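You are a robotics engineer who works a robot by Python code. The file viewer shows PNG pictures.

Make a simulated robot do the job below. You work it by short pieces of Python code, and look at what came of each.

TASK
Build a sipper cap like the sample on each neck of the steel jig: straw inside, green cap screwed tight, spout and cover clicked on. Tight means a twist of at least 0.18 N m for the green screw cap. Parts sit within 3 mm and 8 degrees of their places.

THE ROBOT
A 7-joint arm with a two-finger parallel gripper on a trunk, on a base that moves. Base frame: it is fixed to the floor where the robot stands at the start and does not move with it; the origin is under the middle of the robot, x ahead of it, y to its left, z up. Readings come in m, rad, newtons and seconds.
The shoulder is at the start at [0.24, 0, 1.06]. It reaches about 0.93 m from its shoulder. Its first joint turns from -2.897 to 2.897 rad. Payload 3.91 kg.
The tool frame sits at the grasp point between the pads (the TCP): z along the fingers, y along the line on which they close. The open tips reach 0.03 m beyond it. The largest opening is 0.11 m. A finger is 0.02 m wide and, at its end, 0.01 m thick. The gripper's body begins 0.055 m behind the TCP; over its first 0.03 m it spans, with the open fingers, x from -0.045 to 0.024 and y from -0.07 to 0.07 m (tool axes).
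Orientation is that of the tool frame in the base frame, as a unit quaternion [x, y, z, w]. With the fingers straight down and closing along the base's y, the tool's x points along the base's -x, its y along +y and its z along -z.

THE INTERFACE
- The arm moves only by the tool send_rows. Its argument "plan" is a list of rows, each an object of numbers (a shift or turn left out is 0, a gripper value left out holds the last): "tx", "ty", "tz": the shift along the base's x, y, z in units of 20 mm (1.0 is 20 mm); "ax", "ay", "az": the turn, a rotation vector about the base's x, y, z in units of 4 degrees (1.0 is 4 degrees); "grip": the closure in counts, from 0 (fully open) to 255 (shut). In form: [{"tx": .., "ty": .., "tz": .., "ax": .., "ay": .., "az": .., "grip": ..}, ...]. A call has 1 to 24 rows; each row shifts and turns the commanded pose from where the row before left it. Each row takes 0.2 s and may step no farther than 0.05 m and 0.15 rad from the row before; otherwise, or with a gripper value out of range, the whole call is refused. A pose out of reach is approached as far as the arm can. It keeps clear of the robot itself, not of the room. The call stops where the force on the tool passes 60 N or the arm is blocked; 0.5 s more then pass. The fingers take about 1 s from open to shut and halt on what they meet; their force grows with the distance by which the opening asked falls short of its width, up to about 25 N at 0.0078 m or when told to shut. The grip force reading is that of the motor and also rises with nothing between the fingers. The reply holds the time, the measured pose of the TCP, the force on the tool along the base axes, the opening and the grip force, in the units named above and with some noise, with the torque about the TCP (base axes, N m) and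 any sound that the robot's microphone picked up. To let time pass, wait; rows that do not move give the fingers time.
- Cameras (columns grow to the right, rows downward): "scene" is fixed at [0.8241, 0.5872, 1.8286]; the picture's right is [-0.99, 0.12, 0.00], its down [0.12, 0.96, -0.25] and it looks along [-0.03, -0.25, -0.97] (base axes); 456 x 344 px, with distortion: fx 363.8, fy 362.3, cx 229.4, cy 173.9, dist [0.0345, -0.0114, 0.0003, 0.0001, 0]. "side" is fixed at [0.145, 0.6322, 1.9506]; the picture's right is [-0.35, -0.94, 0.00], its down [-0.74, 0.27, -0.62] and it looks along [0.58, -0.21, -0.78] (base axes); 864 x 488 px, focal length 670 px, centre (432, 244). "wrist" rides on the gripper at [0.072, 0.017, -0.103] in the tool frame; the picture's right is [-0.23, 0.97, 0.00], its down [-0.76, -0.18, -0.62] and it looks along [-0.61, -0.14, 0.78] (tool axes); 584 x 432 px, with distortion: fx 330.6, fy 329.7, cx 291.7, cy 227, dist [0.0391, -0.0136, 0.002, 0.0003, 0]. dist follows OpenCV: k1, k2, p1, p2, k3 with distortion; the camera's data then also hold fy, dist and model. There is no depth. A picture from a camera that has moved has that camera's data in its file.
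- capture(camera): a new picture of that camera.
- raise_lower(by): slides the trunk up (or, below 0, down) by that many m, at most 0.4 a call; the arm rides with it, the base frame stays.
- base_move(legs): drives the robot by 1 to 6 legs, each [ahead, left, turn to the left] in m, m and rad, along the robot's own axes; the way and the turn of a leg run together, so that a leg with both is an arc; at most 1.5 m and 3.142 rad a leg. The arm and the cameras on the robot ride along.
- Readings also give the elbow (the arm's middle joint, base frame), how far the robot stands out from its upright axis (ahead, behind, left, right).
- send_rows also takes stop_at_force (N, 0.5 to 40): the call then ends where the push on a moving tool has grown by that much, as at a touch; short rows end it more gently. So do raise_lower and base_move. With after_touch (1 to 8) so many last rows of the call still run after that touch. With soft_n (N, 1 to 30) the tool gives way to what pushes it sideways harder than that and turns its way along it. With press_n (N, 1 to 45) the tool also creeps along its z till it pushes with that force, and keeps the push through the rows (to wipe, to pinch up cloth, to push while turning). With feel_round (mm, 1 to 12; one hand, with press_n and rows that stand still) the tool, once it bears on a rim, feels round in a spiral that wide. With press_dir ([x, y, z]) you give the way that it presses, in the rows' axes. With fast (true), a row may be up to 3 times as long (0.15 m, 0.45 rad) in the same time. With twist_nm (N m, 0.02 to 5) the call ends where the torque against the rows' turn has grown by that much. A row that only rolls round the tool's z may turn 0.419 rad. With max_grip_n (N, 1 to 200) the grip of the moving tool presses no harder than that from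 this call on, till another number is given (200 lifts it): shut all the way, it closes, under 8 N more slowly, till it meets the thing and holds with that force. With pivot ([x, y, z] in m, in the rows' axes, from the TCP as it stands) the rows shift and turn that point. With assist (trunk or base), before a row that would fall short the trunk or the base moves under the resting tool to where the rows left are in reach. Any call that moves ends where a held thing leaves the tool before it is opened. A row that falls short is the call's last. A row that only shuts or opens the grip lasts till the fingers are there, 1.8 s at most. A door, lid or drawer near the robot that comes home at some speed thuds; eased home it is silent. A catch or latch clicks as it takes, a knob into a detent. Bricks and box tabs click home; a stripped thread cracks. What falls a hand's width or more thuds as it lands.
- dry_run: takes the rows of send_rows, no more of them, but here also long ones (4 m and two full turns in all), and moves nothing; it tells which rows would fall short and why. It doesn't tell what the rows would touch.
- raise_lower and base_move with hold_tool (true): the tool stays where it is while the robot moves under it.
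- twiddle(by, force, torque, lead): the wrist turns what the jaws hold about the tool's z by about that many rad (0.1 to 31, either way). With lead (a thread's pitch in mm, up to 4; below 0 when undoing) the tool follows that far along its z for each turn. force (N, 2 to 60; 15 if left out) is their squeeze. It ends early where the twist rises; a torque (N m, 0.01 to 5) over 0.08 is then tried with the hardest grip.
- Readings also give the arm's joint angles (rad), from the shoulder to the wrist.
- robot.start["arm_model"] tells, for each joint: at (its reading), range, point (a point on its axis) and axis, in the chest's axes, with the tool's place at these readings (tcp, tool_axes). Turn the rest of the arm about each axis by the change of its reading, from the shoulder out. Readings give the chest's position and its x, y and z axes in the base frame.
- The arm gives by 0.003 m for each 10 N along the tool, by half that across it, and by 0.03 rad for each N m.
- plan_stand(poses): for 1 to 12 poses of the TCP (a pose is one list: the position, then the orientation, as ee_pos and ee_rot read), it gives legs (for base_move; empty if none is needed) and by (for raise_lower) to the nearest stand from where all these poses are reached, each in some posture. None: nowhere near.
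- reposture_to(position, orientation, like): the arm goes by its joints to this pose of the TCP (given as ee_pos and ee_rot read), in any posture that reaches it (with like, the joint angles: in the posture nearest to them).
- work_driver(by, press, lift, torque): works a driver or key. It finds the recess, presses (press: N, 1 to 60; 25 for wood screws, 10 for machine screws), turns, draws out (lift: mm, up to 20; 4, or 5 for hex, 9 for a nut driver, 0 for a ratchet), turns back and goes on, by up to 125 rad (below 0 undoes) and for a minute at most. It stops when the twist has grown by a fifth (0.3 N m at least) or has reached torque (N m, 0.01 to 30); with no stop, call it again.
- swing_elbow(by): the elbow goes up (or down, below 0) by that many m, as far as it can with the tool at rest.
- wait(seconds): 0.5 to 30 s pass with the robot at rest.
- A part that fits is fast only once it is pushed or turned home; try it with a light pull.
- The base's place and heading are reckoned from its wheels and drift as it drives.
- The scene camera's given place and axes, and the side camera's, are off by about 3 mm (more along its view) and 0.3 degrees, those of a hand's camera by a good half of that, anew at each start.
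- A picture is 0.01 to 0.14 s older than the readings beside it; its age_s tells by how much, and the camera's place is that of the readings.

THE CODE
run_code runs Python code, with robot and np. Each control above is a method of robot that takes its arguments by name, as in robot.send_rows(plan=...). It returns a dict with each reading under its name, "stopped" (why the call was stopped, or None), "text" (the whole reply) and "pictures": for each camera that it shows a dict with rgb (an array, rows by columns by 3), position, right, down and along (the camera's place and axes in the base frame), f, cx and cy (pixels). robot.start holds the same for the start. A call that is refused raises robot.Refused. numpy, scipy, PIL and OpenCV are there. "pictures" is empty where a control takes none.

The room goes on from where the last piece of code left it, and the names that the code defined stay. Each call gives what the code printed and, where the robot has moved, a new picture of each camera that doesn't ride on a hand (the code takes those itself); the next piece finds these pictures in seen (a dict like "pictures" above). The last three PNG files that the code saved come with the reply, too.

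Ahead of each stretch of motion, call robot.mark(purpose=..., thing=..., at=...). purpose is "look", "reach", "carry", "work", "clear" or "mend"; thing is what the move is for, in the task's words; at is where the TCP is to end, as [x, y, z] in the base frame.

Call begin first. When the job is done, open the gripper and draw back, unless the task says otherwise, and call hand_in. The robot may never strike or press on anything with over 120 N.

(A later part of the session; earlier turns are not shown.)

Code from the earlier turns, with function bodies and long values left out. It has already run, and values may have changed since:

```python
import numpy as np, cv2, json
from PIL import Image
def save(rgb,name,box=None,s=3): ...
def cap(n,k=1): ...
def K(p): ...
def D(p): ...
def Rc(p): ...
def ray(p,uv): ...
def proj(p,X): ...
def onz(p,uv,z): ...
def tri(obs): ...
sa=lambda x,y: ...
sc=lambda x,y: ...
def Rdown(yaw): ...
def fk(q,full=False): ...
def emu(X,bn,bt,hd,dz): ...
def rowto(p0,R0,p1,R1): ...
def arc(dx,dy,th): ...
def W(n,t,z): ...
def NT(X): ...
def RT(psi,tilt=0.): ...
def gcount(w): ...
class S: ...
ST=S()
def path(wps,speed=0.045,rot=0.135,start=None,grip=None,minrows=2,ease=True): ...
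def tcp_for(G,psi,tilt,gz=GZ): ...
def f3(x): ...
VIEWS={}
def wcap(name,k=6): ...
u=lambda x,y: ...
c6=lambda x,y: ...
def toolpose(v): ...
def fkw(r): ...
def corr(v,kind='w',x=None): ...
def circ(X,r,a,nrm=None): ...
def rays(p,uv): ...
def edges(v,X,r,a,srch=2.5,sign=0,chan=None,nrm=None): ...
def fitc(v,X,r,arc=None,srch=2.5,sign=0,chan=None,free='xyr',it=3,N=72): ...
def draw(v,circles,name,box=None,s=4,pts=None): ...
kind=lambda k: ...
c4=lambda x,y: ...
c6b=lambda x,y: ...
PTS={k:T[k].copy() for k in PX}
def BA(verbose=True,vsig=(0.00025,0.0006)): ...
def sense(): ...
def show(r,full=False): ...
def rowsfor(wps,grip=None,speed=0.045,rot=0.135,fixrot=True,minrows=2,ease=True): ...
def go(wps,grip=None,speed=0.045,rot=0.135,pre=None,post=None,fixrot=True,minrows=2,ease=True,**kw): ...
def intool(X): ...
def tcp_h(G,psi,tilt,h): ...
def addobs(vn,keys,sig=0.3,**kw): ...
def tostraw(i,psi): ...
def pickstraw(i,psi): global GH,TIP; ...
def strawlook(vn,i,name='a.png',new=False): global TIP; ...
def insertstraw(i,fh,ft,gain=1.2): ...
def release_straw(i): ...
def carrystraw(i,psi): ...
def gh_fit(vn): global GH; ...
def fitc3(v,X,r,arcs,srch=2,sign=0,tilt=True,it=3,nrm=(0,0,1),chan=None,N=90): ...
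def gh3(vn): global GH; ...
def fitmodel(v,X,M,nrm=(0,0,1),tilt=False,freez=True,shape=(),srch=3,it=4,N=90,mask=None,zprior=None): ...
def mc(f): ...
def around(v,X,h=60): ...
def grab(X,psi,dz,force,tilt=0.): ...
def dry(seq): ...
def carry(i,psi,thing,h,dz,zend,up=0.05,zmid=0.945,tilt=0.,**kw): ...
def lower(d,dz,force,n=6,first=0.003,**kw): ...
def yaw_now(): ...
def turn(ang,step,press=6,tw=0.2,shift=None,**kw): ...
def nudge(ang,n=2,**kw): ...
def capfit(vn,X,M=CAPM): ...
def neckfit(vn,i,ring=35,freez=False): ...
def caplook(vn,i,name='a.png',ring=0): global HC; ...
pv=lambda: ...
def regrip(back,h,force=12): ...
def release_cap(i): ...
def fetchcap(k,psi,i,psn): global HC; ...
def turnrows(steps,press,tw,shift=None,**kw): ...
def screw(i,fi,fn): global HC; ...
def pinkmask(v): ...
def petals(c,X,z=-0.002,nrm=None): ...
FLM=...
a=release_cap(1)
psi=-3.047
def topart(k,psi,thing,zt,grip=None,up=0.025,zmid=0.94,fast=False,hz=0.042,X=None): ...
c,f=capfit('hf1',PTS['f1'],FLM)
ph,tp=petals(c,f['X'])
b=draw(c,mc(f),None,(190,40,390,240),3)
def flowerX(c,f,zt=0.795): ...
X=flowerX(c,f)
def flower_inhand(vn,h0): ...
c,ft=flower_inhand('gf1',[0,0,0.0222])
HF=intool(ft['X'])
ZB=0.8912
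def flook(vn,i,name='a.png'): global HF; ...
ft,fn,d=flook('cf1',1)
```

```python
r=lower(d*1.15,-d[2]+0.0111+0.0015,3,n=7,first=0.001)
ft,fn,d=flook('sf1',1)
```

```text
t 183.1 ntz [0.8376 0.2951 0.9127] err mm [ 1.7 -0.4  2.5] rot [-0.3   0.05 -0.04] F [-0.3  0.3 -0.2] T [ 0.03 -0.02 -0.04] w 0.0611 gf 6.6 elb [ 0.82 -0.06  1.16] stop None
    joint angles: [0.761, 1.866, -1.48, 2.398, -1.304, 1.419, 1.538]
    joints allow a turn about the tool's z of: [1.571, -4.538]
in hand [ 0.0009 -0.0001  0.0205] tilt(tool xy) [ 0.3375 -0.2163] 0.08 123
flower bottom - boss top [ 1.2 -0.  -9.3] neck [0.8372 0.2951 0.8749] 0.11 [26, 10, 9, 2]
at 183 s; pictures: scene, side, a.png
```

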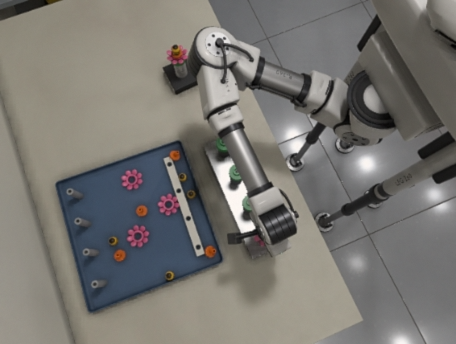

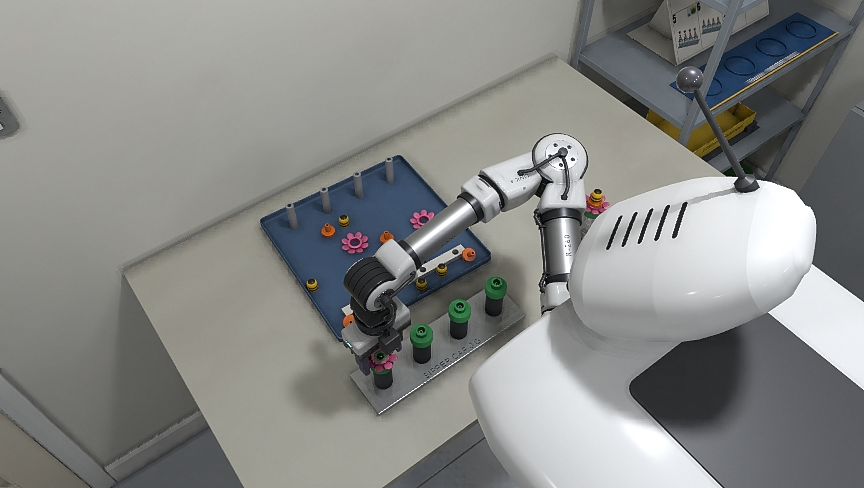

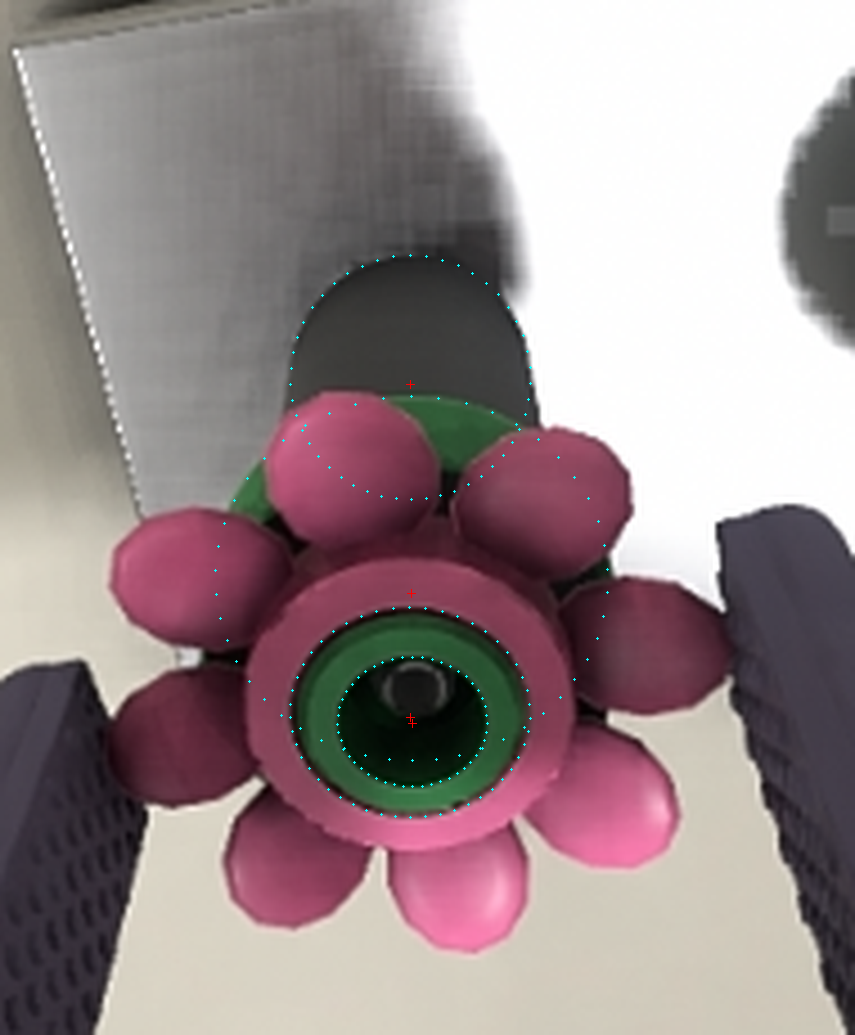

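```python
def release_flower(i):
    robot.mark(purpose='clear',thing='flower ring',at=f3(ST.P+[0,0,0.022]))
    r=robot.send_rows(plan=[{'grip':gcount(0.076)}]);show(r)
    wcap('df%d'%i);c,f=capfit('df%d'%i,np.r_[PTS['neck%d'%i][:2],ZB],FLM[:2]);ft=fitmodel(c,f['X'],FLM[:2],srch=2,tilt=True)
    print('flower done',NT(f['X']),round(f['rms'],2),np.degrees(NT(ft['nrm']))[:2]);return draw(c,[],None,(200,70,400,270),3)
def toflower(k,psi,grip=None):
    topart(k,psi,'flower ring',0.818,grip=grip,up=0.022,zmid=0.94,hz=0.05)
    wcap('h'+k);c,f=capfit('h'+k,PTS[k],FLM);ph,tp=petals(c,f['X']);print(NT(f['X']),round(f['rms'],2),f['inl'],'phase',np.degrees(ph))
    return c,f,draw(c,mc(f),None,(200,40,400,240),3)
def takeflower(k,psi,c,f,i,psn,off=(0,0,0)):
    global HF
    assert f['inl']>90 and np.linalg.norm(f['X']-PTS[k])<0.007
    X=flowerX(c,f)+np.array(off);r=grab(X,psi,0.0228,8);assert 0.056<r['gripper_width']<0.064
    c,ft=flower_inhand('g'+k,[0,0,0.022]);HF=intool(ft['X']);assert ft['inl']>90
    carry(i,psn,'flower ring',HF+[0,0,0.0104],0.0162+0.007,0.912,up=0.055,zmid=0.952)
    return flook('cf%d'%i,i)
a=release_flower(1)
c,f,b=toflower('f2',-2.45);Image.fromarray(np.hstack([a,b])).save('b.png')
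ft,fn,d=takeflower('f2',-2.45,c,f,2,-2.45)
```

```text
t 183.9 ntz [0.8375 0.2951 0.9127] err mm [ 1.6 -0.4  2.5] rot [-0.3   0.05 -0.03] F [-0.7  0.1 -0.9] T [ 0.06  0.02 -0.03] w 0.0763 gf 0.0 elb [ 0.82 -0.06  1.16] stop None
    mean force: [-0.29, 0.04, -0.04]
    joint angles: [0.761, 1.866, -1.48, 2.398, -1.304, 1.417, 1.538]
    joints allow a turn about the tool's z of: [1.571, -4.538]
flower done [0.8386 0.295  0.8924] 0.08 [ 0.4611 -0.2697]
t 186.4 ntz [1.1528 0.1603 0.8444] err mm [-3.   0.7 -0.6] rot [ 0.28  0.29 -0.18] F [-0.5 -0.5 -0.2] T [-0.01 -0.01  0.03] w 0.0763 gf 0.0 elb [ 0.86 -0.04  1.07] stop None
    joint angles: [0.661, 1.625, -1.656, 1.358, -1.492, 1.499, 0.007]
    joints allow a turn about the tool's z of: [2.967, -2.967]
[1.1536 0.1613 0.7954] 0.08 134 phase -5.410209964852515
t 188.9 ntz [1.1546 0.1613 0.817 ] err mm [ 1.1  0.  -1. ] rot [0.09 0.04 0.12] F [-0.4 -0.7  0.6] T [ 0.01 -0.    0.01] w 0.061 gf 7.0 elb [ 0.86 -0.04  1.06] stop None
    mean force: [0.02, -0.01, -0.23]
    joint angles: [0.651, 1.592, -1.686, 1.351, -1.522, 1.463, 0.003]
    joints allow a turn about the tool's z of: [2.967, -2.967]
in hand [-0.0014 -0.0001  0.0222] tilt(tool xy) [0.3313 0.2272] 0.08 132
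t 191.5 ntz [0.837  0.2058 0.931 ] err mm [-1.6  0.2  0.3] rot [-0.05  0.09  0.24] F [-1.3  0.1  0.1] T [-0.01 -0.02  0.01] w 0.061 gf 6.9 elb [ 0.75 -0.14  1.14] stop None
    joint angles: [1.082, 1.791, -1.372, 2.473, -1.281, 1.52, 0.714]
    joints allow a turn about the tool's z of: [2.443, -3.84]
in hand [-0.0014 -0.0001  0.0222] tilt(tool xy) [0.3502 0.3598] 0.07 134
flower bottom - boss top [-0.   0.1  7.2] neck [0.8357 0.2049 0.8749] 0.17 [16, 10, 10, 9]
at 192 s; pictures: scene, side, b.png, a.png
```

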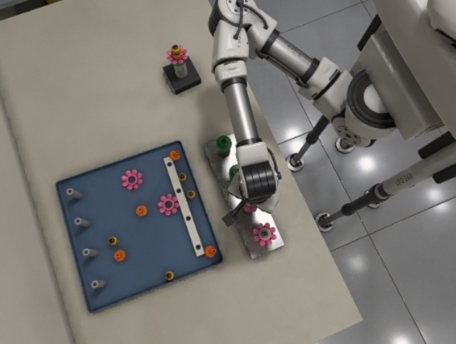

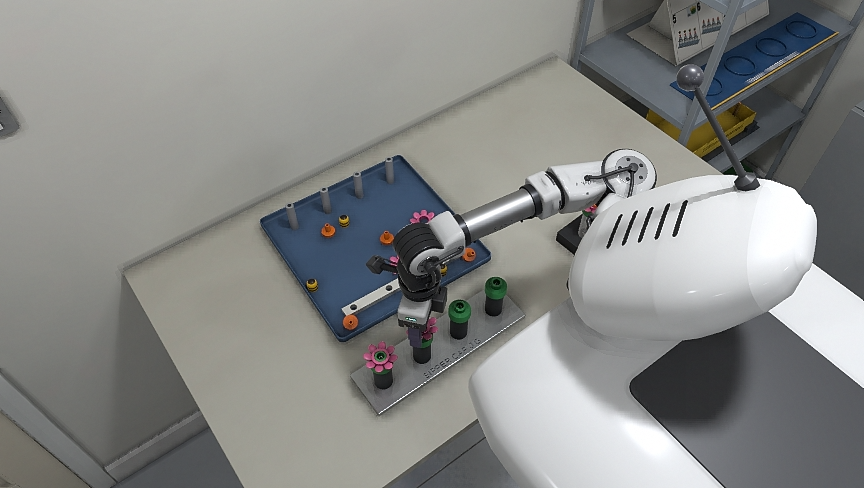

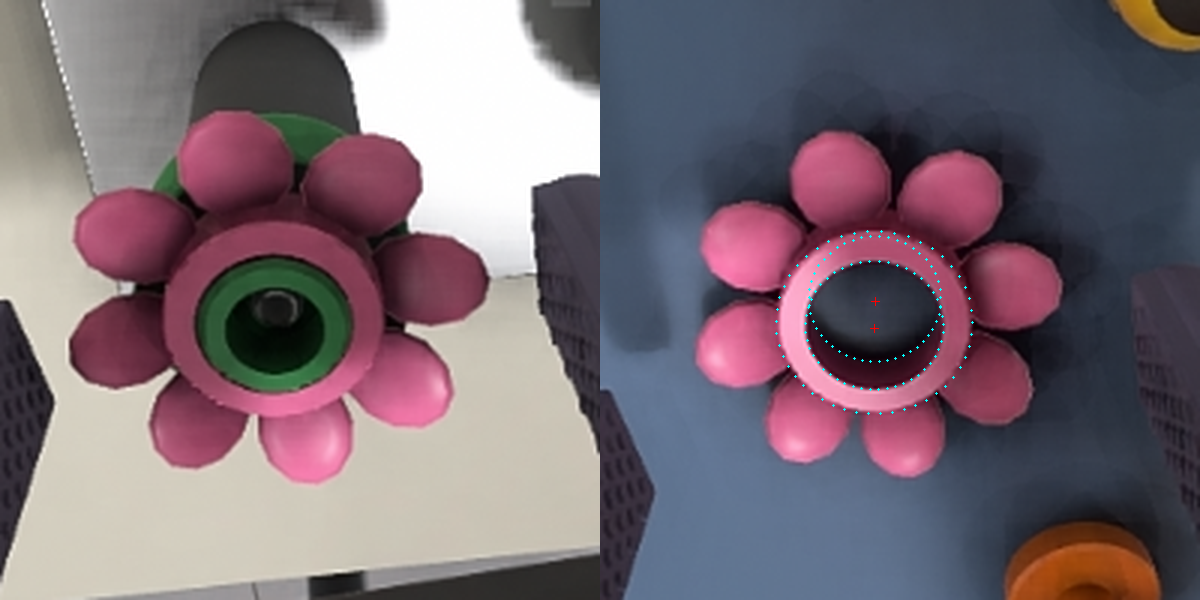

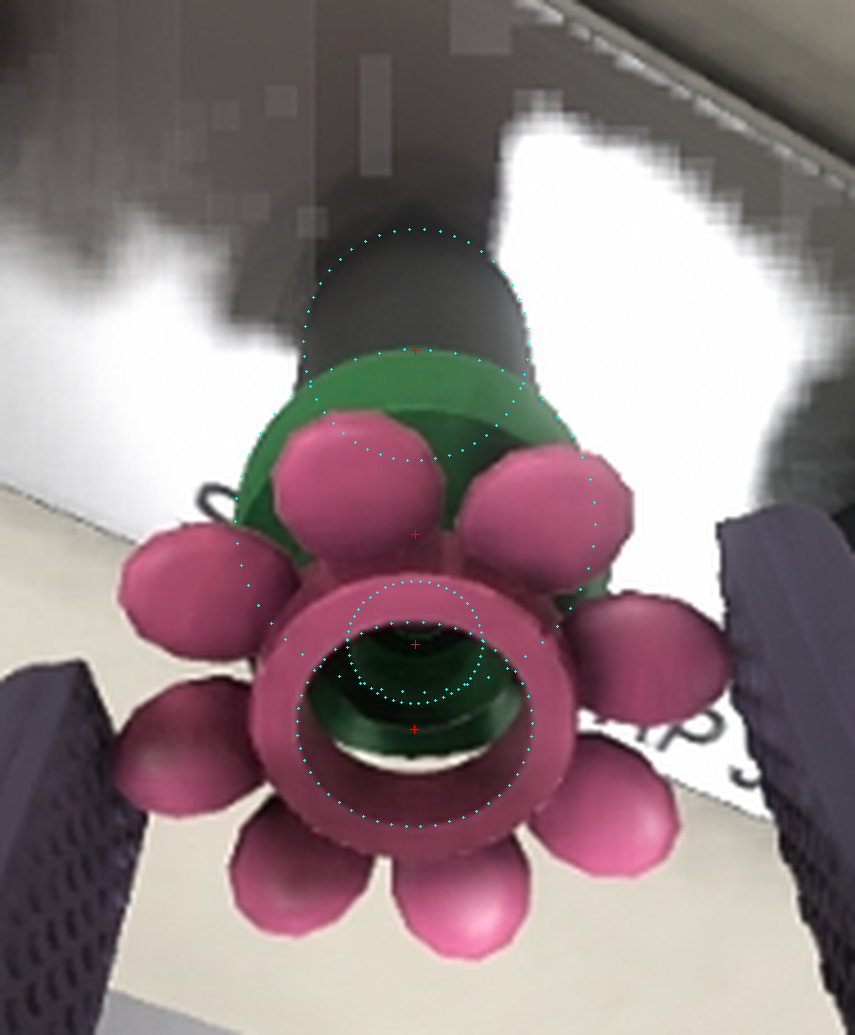

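```python
r=lower(d,-d[2]+0.0104+0.001,3,n=7,first=0.002)
ft,fn,d=flook('sf2',2)
```

```text
t 194.0 ntz [0.8394 0.2056 0.9128] err mm [ 2.4 -0.1  0.4] rot [-0.01 -0.17 -0.14] F [-0.6  0.9 -0.9] T [ 0.01 -0.03  0.01] w 0.061 gf 7.2 elb [ 0.75 -0.15  1.14] stop stopped in row 8: the force on the tool changed by as much as was asked; the commanded pose now lies on the row's line, as far along as the tool got
    joint angles: [1.079, 1.775, -1.426, 2.484, -1.333, 1.496, 0.724]
    joints allow a turn about the tool's z of: [2.269, -3.665]
    stopped in row 8: the force on the tool changed by as much as was asked; the commanded pose now lies on the row's line, as far along as the tool got
in hand [-0.0015 -0.0002  0.0224] tilt(tool xy) [1.5566 0.6872] 0.08 121
flower bottom - boss top [  0.7  -0.5 -11.2] neck [0.8373 0.2052 0.8749] 0.1 [11, 10, 10, 5]
at 194 s; pictures: scene, side, a.png
```

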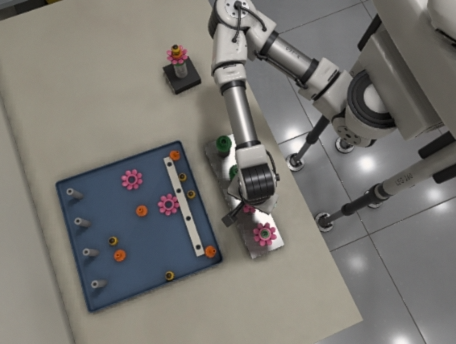

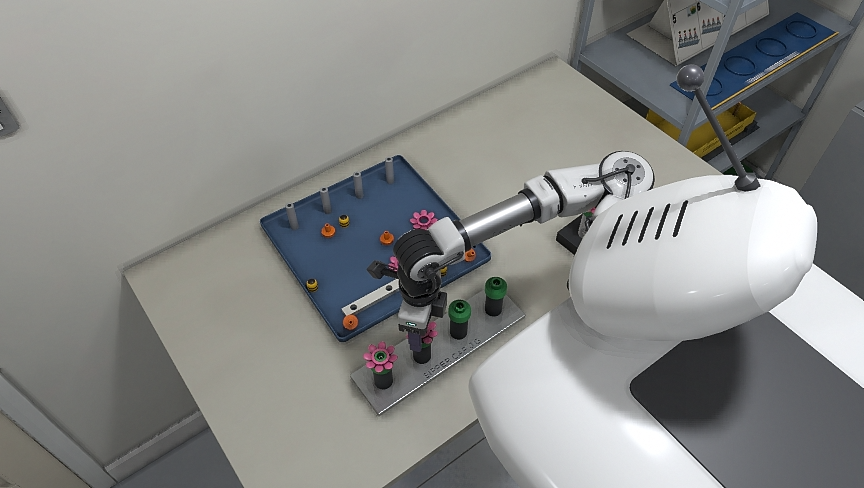

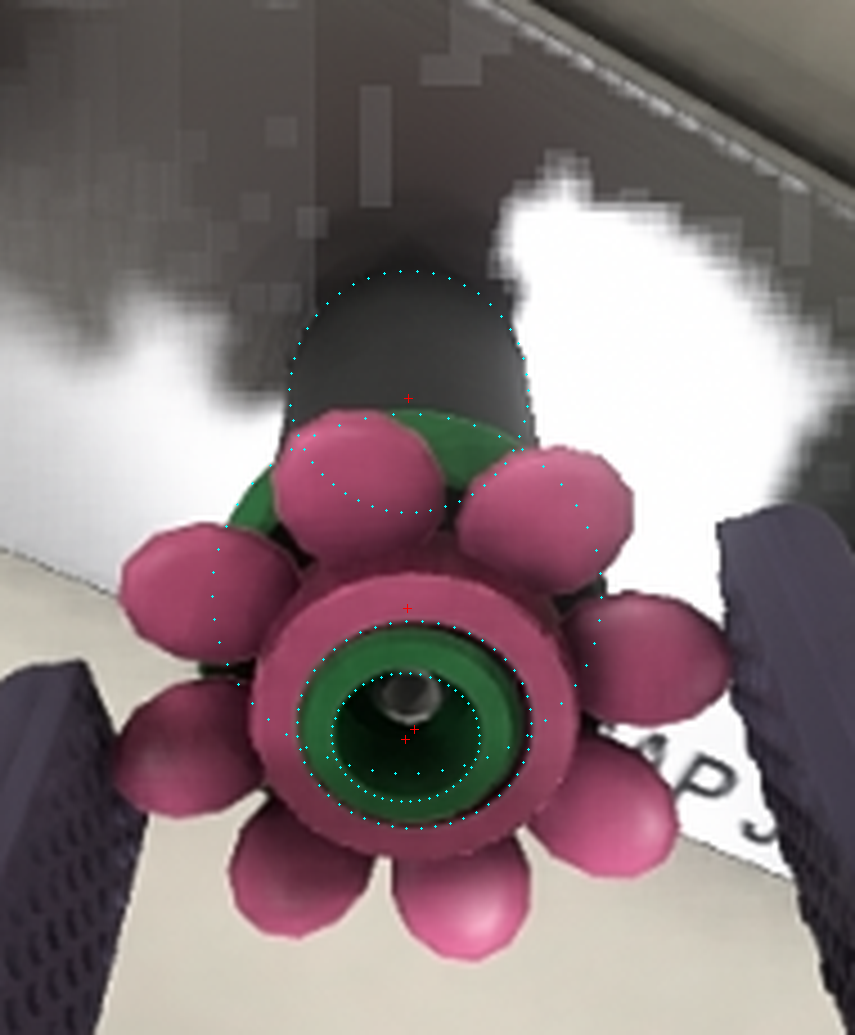

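```python
a=release_flower(2)
psi=np.radians(-165)
c,f,b=toflower('f3',psi,grip=0.073);Image.fromarray(np.hstack([a,b])).save('b.png')
X=flowerX(c,f);Rw=RT(psi)
foot=[X+Rw.apply([sx*0.01,sy*w,0])+[0,0,0.002] for sx in(-1,1) for sy in(-1,1) for w in(0.0365,0.0465)]
draw(c,[],'a.png',(140,40,460,260),4,pts=foot)
```

```text
t 194.5 ntz [0.8394 0.2055 0.9128] err mm [ 2.4 -0.2  0.4] rot [-0.01 -0.17 -0.14] F [-0.3 -0.1  0.1] T [-0.02  0.01 -0.02] w 0.0759 gf 0.1 elb [ 0.75 -0.15  1.13] stop None
    mean force: [0.17, 0.22, -0.24]
    joint angles: [1.079, 1.775, -1.426, 2.484, -1.333, 1.496, 0.724]
    joints allow a turn about the tool's z of: [2.269, -3.665]
flower done [0.8386 0.2049 0.8912] 0.17 [1.2828 0.5347]
t 196.6 ntz [1.0464 0.1095 0.8445] err mm [ 0.2  1.1 -0.4] rot [ 0.12  0.26 -0.02] F [-0.   0.2  0.3] T [-0.02  0.03 -0.02] w 0.0729 gf 0.1 elb [ 0.78 -0.13  1.09] stop None
    joint angles: [0.986, 1.676, -1.676, 1.819, -1.489, 1.447, 0.564]
    joints allow a turn about the tool's z of: [2.443, -3.491]
[1.0456 0.1103 0.796 ] 0.09 136 phase 20.345582087754156
at 197 s; pictures: scene, side, b.png, a.png
```

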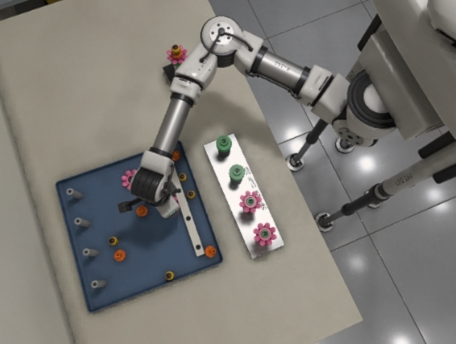

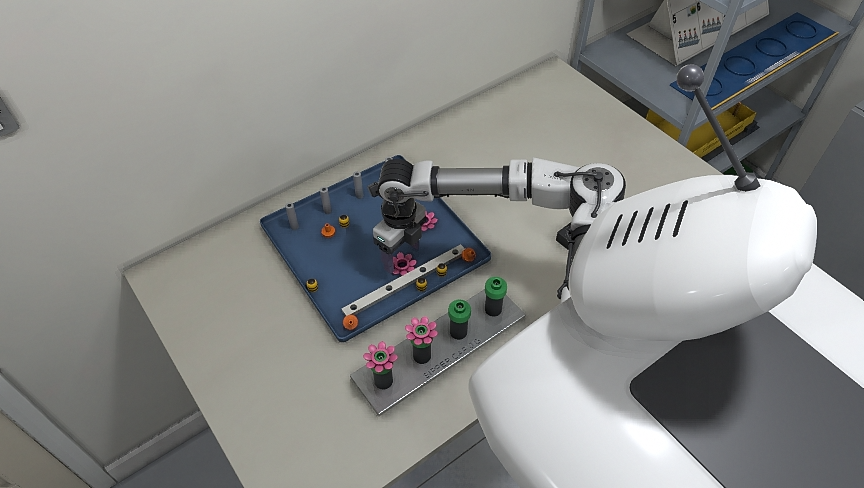

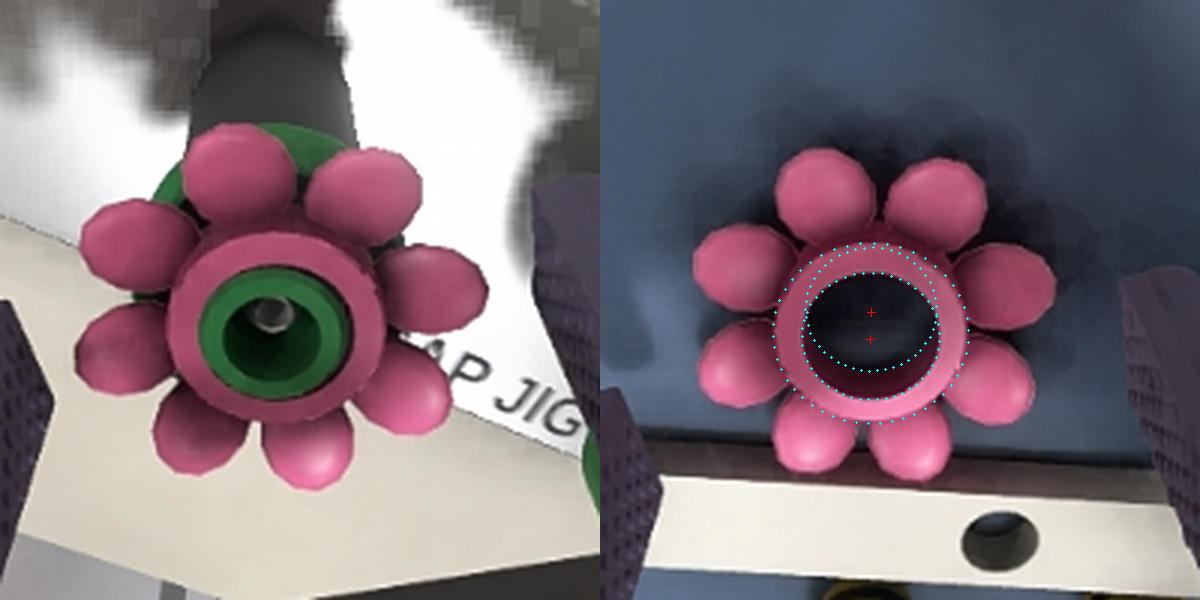

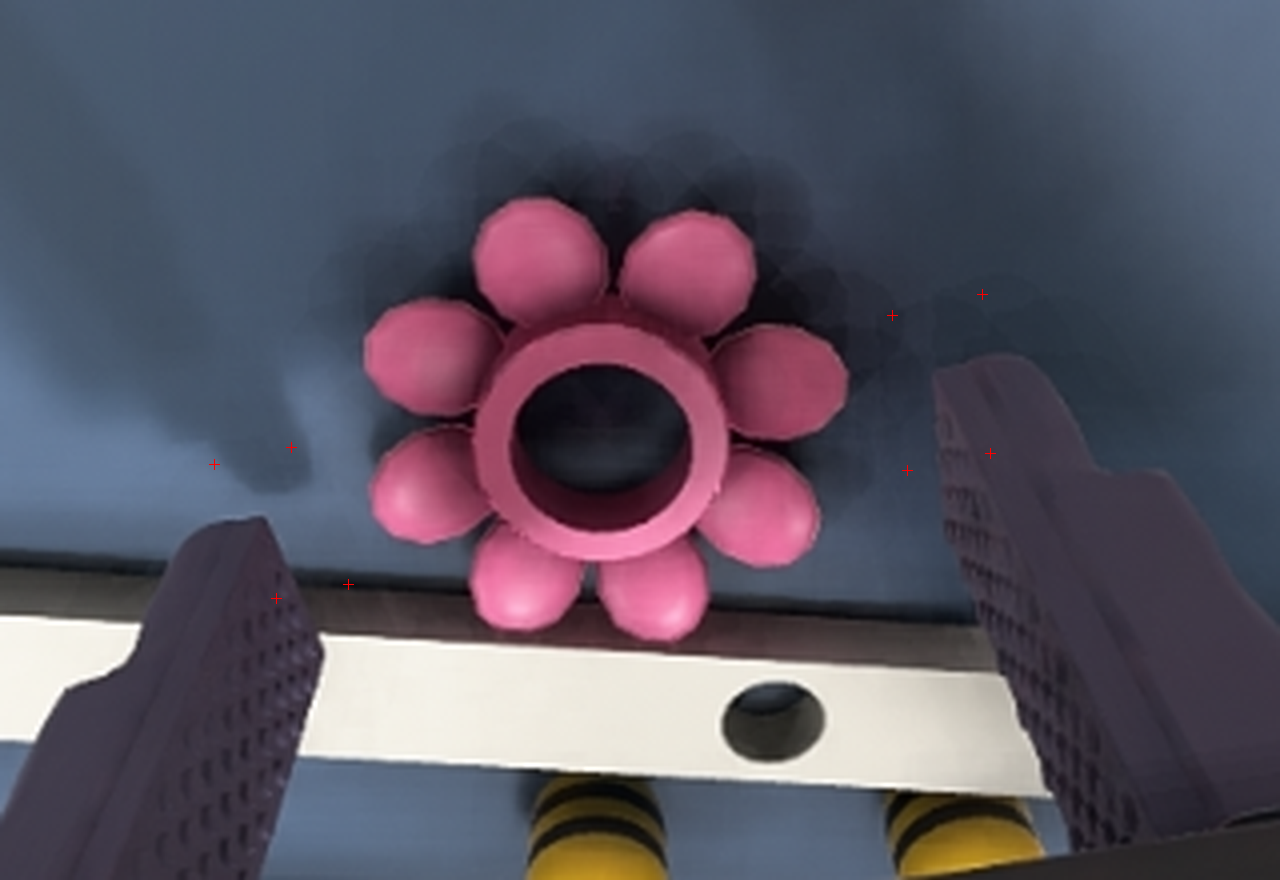

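```python
ft,fn,d=takeflower('f3',psi,c,f,3,-2.45,off=W(0.001,0,0))
```

```text
t 199.0 ntz [1.0474 0.1093 0.8187] err mm [ 0.9 -1.   0.4] rot [-0.13 -0.31 -0.14] F [ 0.2  0.8 -0.3] T [-0.03 -0.04  0.01] w 0.0608 gf 7.2 elb [ 0.78 -0.13  1.07] stop None
    mean force: [-0.05, -0.14, -0.17]
    joint angles: [0.981, 1.63, -1.709, 1.82, -1.553, 1.421, 0.576]
    joints allow a turn about the tool's z of: [2.443, -3.491]
in hand [-0.0014 -0.0001  0.0229] tilt(tool xy) [0.5684 0.1146] 0.08 139
t 201.3 ntz [0.8398 0.1161 0.9312] err mm [ 0.3  0.7 -0.2] rot [0.07 0.11 0.05] F [-0.5  0.   0.4] T [ 0.02 -0.01  0.03] w 0.0606 gf 5.4 elb [ 0.65 -0.19  1.13] stop None
    joint angles: [1.389, 1.747, -1.36, 2.482, -1.295, 1.56, 0.419]
    joints allow a turn about the tool's z of: [1.745, -3.491]
in hand [-0.0015 -0.0001  0.0229] tilt(tool xy) [-0.0147  0.3468] 0.08 136
flower bottom - boss top [-0.6 -0.4  6.7] neck [0.8391 0.1158 0.8749] 0.12 [13, 5, 10, 9]
at 201 s; pictures: scene, side, a.png
```

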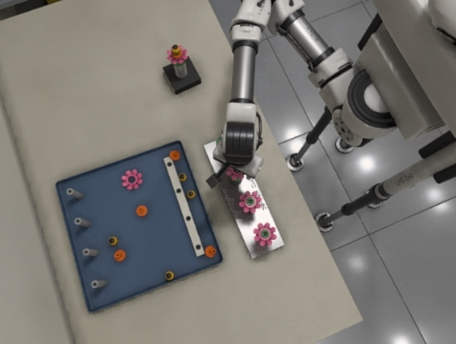

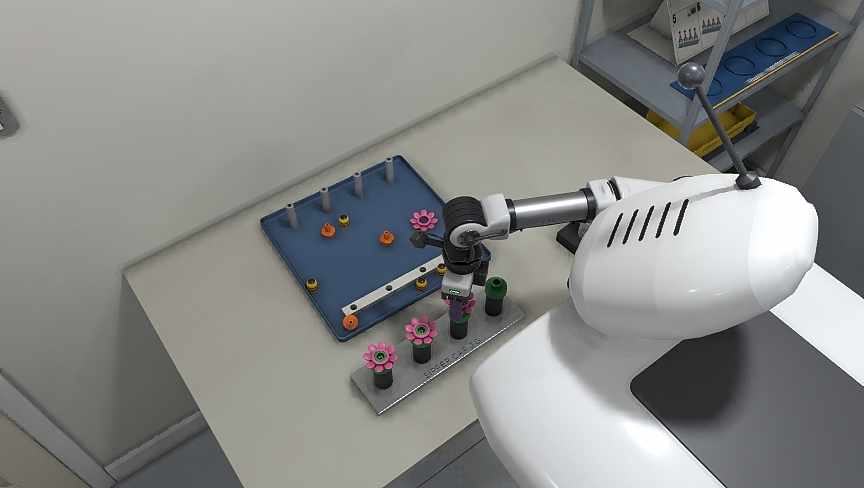

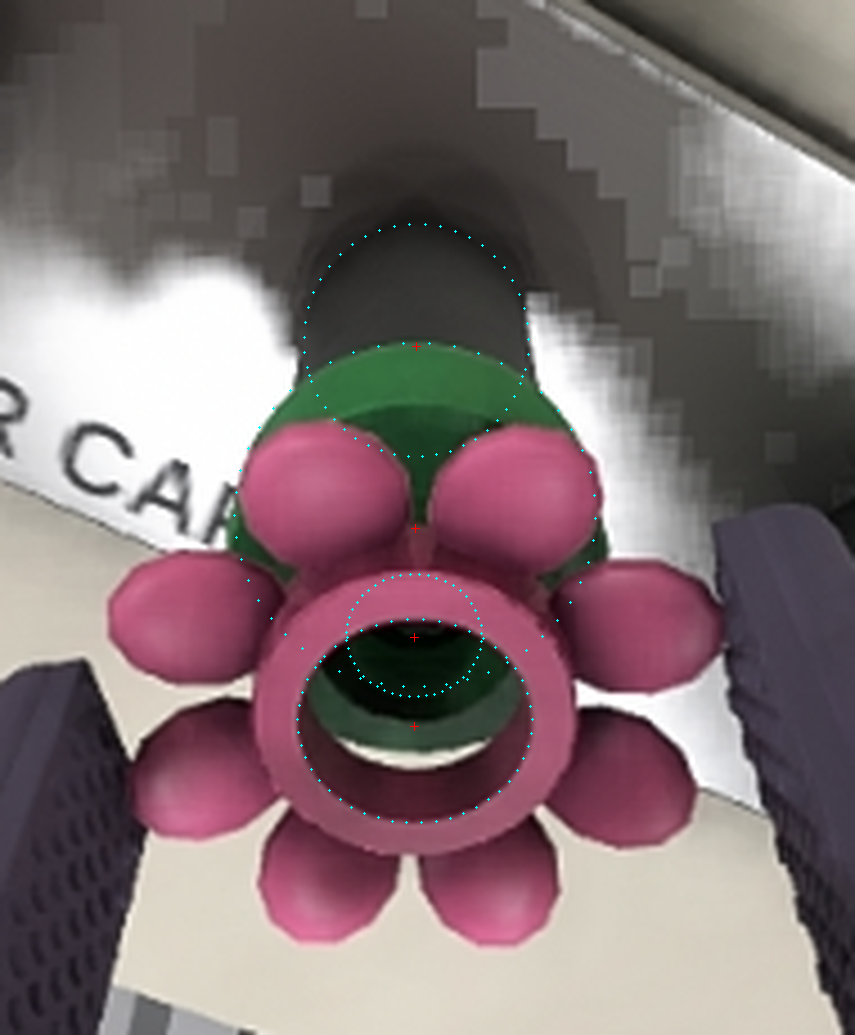

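```python
r=lower(d,-d[2]+0.0104+0.0005,3,n=6,first=0.002)
ft,fn,d=flook('sf3',3)
```

```text
t 203.0 ntz [0.8396 0.1154 0.9139] err mm [-0.9 -1.1  0.3] rot [-0.02  0.12  0.08] F [ 0.5  0.4 -0.8] T [ 0.05 -0.03 -0.01] w 0.0606 gf 6.6 elb [ 0.65 -0.19  1.12] stop None
    joint angles: [1.382, 1.731, -1.412, 2.492, -1.346, 1.538, 0.426]
    joints allow a turn about the tool's z of: [2.094, -3.491]
in hand [-0.0015 -0.0002  0.0231] tilt(tool xy) [0.182  0.1721] 0.08 122
flower bottom - boss top [ -0.9  -0.1 -10.7] neck [0.8391 0.1147 0.8749] 0.26 [16, 10, 10, 0]
at 203 s; pictures: scene, side, a.png
```

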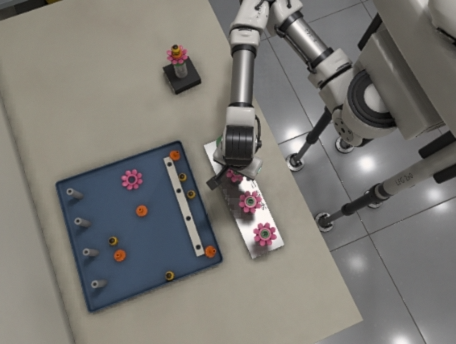

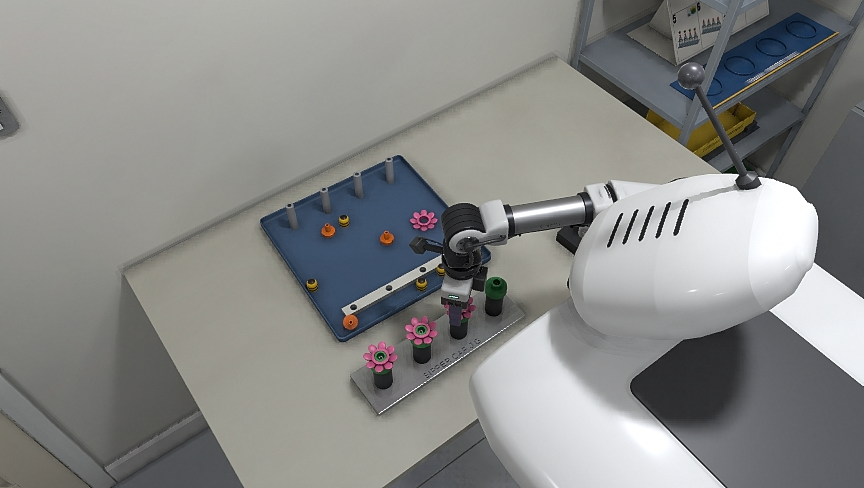

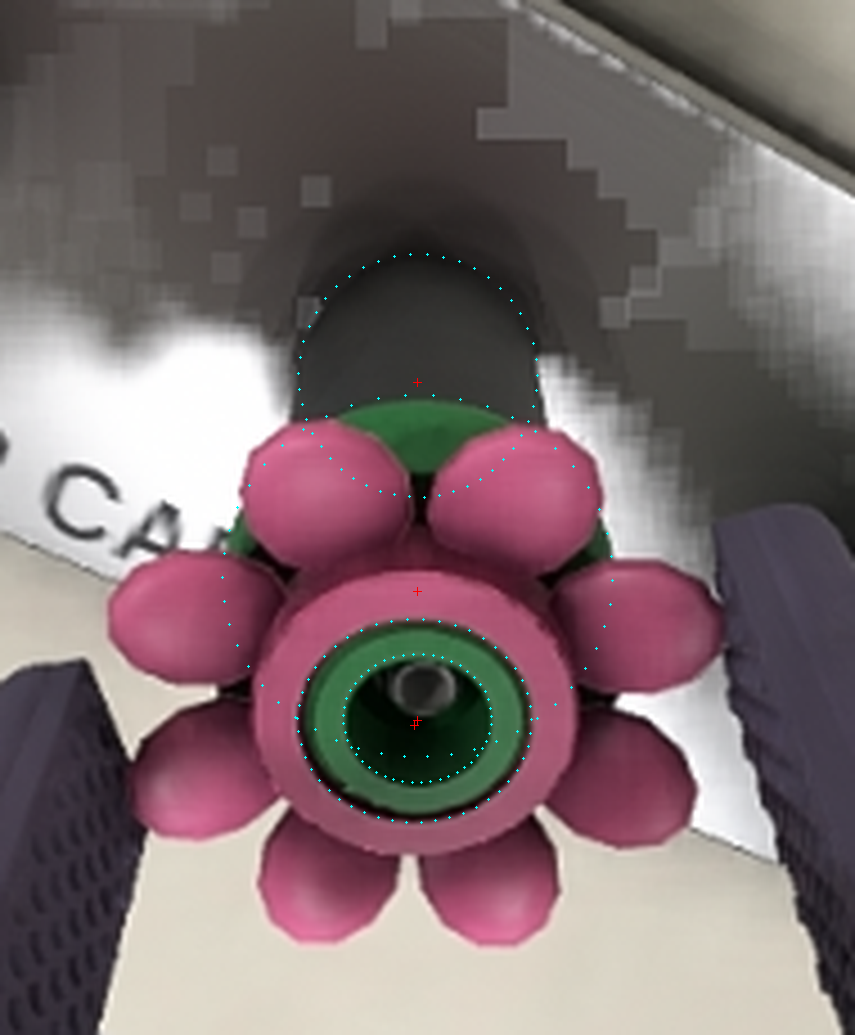

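```python
a=release_flower(3)
psi=np.radians(-126)
c,f,b=toflower('f4',psi);Image.fromarray(np.hstack([a,b])).save('b.png')
ft,fn,d=takeflower('f4',psi,c,f,4,-1.8)
```

```text
t 203.8 ntz [0.8397 0.1167 0.9139] err mm [-0.8  0.2  0.3] rot [-0.04 -0.15  0.13] F [ 0.3 -0.8 -0.6] T [ 0.02 -0.03  0.01] w 0.0754 gf 0.1 elb [ 0.65 -0.19  1.12] stop None
    mean force: [-0.11, -0.19, 0.01]
    joint angles: [1.384, 1.733, -1.412, 2.494, -1.349, 1.536, 0.429]
    joints allow a turn about the tool's z of: [2.094, -3.491]
flower done [0.8387 0.116  0.8913] 0.08 [-0.0615  0.3646]
t 206.1 ntz [ 1.1187 -0.0019  0.8462] err mm [-0.6 -0.4  1.3] rot [ 0.12  0.01 -0.34] F [-0.3  0.2  0.4] T [-0.03 -0.05  0.02] w 0.0754 gf 0.0 elb [ 0.78 -0.13  1.07] stop None
    joint angles: [0.981, 1.597, -1.616, 1.438, -1.536, 1.529, -0.48]
    joints allow a turn about the tool's z of: [3.491, -2.443]
[1.118  0.0011 0.7956] 0.08 139 phase 9.144088970014552
t 208.9 ntz [ 1.1166 -0.0004  0.8181] err mm [-1.3 -1.4 -0. ] rot [-0.08  0.12  0.16] F [-0.1  0.3  0.8] T [-0.    0.03  0.  ] w 0.061 gf 5.9 elb [ 0.78 -0.13  1.05] stop None
    mean force: [0.15, 0.1, 0.05]
    joint angles: [0.977, 1.562, -1.651, 1.438, -1.569, 1.491, -0.483]
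    joints allow a turn about the tool's z of: [3.491, -2.443]
in hand [ 0.001  -0.0001  0.0211] tilt(tool xy) [0.1502 0.0126] 0.08 140
t 211.3 ntz [0.8402 0.0228 0.9294] err mm [ 1.1 -0.8 -0.2] rot [-0.17 -0.46  0.36] F [-0.2  0.2  0.4] T [ 0.   -0.03  0.02] w 0.061 gf 6.6 elb [ 0.56 -0.21  1.1 ] stop None
    joint angles: [1.627, 1.662, -1.354, 2.41, -1.356, 1.642, -0.545]
    joints allow a turn about the tool's z of: [2.618, -2.443]
in hand [ 0.001  -0.0001  0.0211] tilt(tool xy) [0.2091 0.0914] 0.08 129
flower bottom - boss top [ 2.3 -0.9  6.8] neck [0.8383 0.0247 0.8749] 0.25 [21, 5, 7, 8]
at 211 s; pictures: scene, side, b.png, a.png
```

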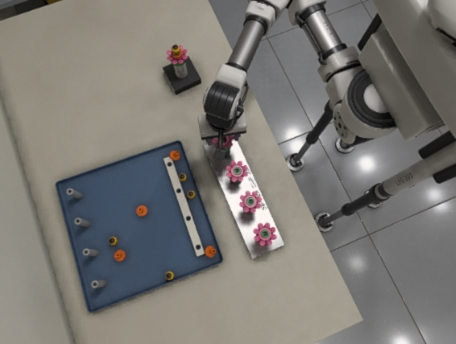

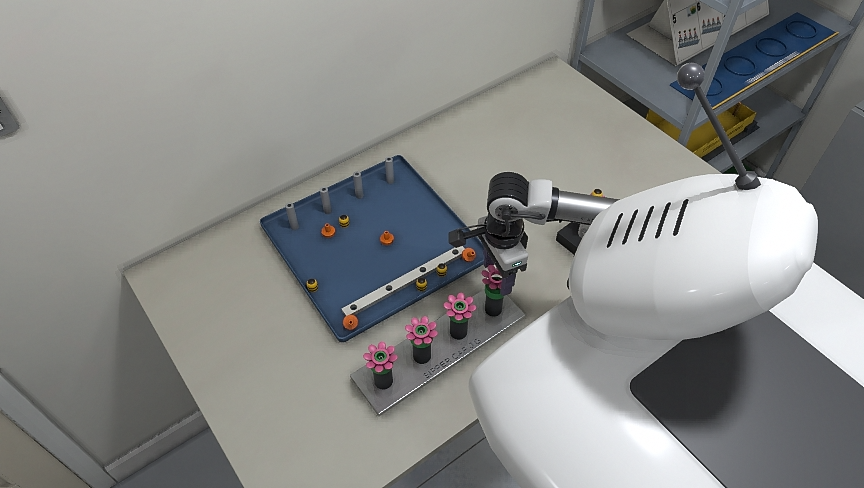

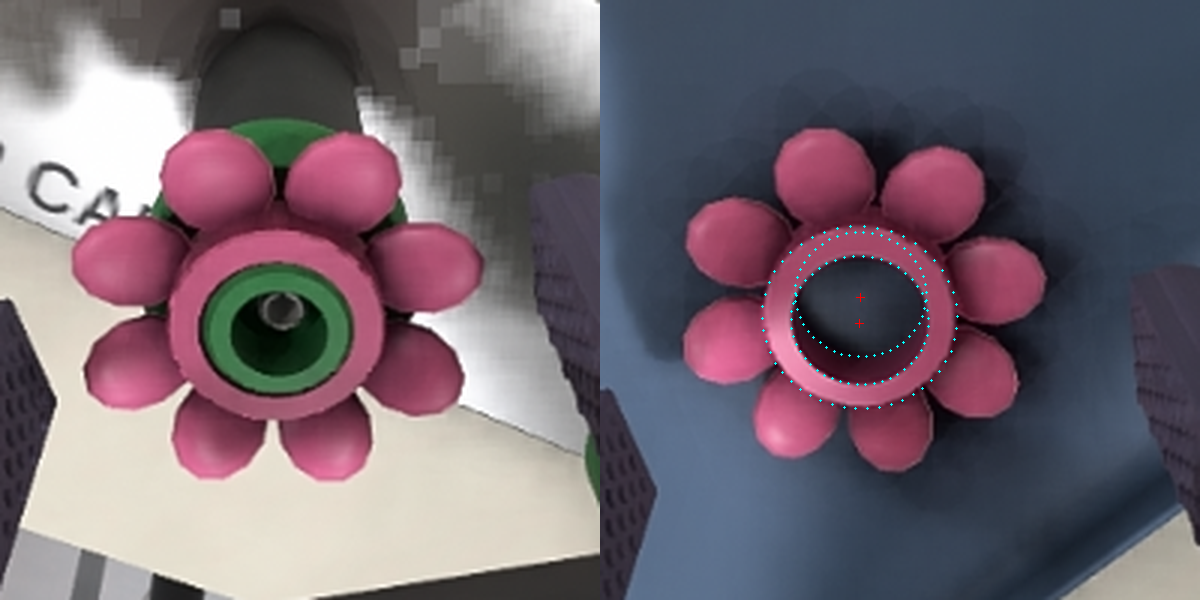

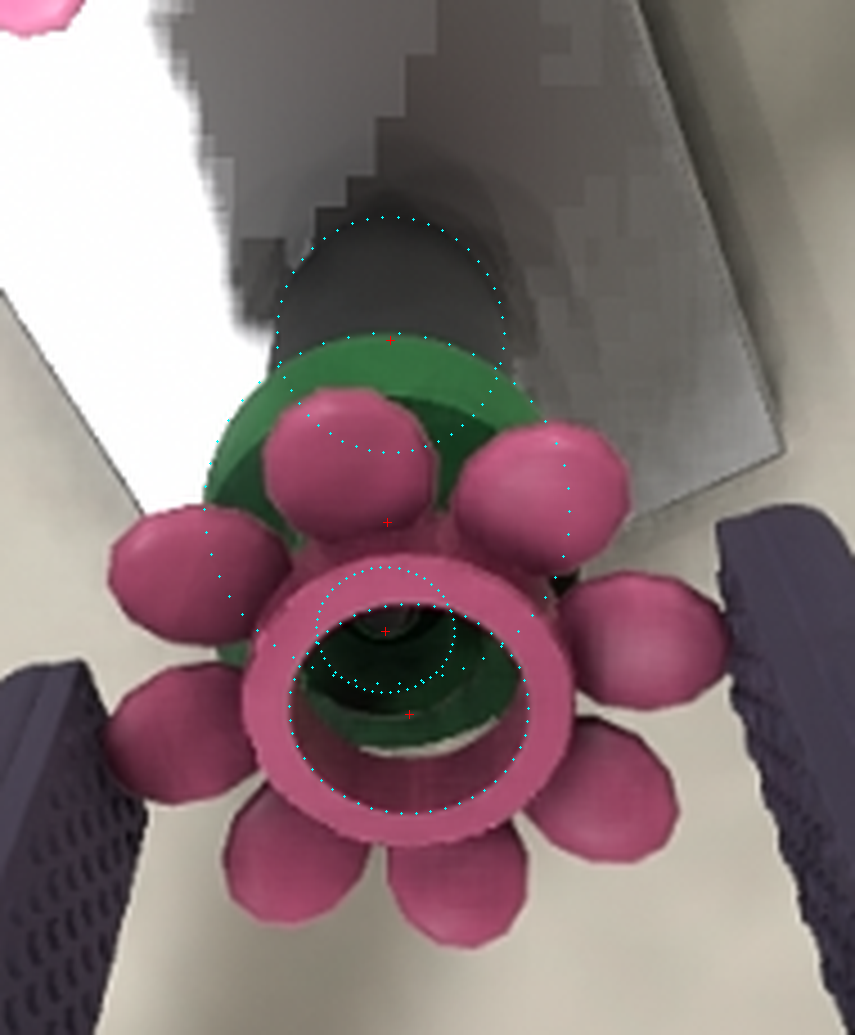

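```python
r=go([(ST.P+d*[1,1,0]+[0,0,-0.004],ST.psi,0.)],speed=0.003)
ft,fn,d=flook('cf4b',4)
if np.linalg.norm(d[:2])<0.0013:
    r=lower(d,-d[2]+0.0104+0.0005,3,n=5,first=0.0005)
    ft,fn,d=flook('sf4',4)
```

```text
t 212.2 ntz [0.838  0.0239 0.926 ] err mm [0.1 0.2 0.6] rot [ 0.21  0.57 -0.21] F [-0.4 -0.7 -0.5] T [ 0.01 -0.   -0.02] w 0.061 gf 6.3 elb [ 0.57 -0.21  1.1 ] stop None
    joint angles: [1.627, 1.658, -1.367, 2.41, -1.351, 1.642, -0.534]
    joints allow a turn about the tool's z of: [2.618, -2.443]
in hand [ 0.0011 -0.0001  0.021 ] tilt(tool xy) [-0.0097  0.0242] 0.09 134
flower bottom - boss top [-0.7  0.5  3.4] neck [0.8385 0.0247 0.8749] 0.2 [19, 5, 5, 5]
t 214.2 ntz [0.8393 0.0249 0.9131] err mm [0.6 1.4 1.4] rot [-0.   -0.2  -0.14] F [-0.6  0.2 -0.2] T [ 0.01  0.01 -0.01] w 0.061 gf 6.2 elb [ 0.57 -0.21  1.09] stop stopped in row 6: the force on the tool changed by as much as was asked; the commanded pose now lies on the row's line, as far along as the tool got
    joint angles: [1.627, 1.646, -1.405, 2.424, -1.4, 1.621, -0.529]
    joints allow a turn about the tool's z of: [3.316, -2.443]
    stopped in row 6: the force on the tool changed by as much as was asked; the commanded pose now lies on the row's line, as far along as the tool got
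in hand [ 0.0011 -0.0001  0.0209] tilt(tool xy) [ 0.521  -0.0137] 0.08 118
flower bottom - boss top [ 0.8  0.6 -9.4] neck [0.8386 0.0253 0.8749] 0.25 [21, 2, 5, 5]
at 214 s; pictures: scene, side, a.png
```

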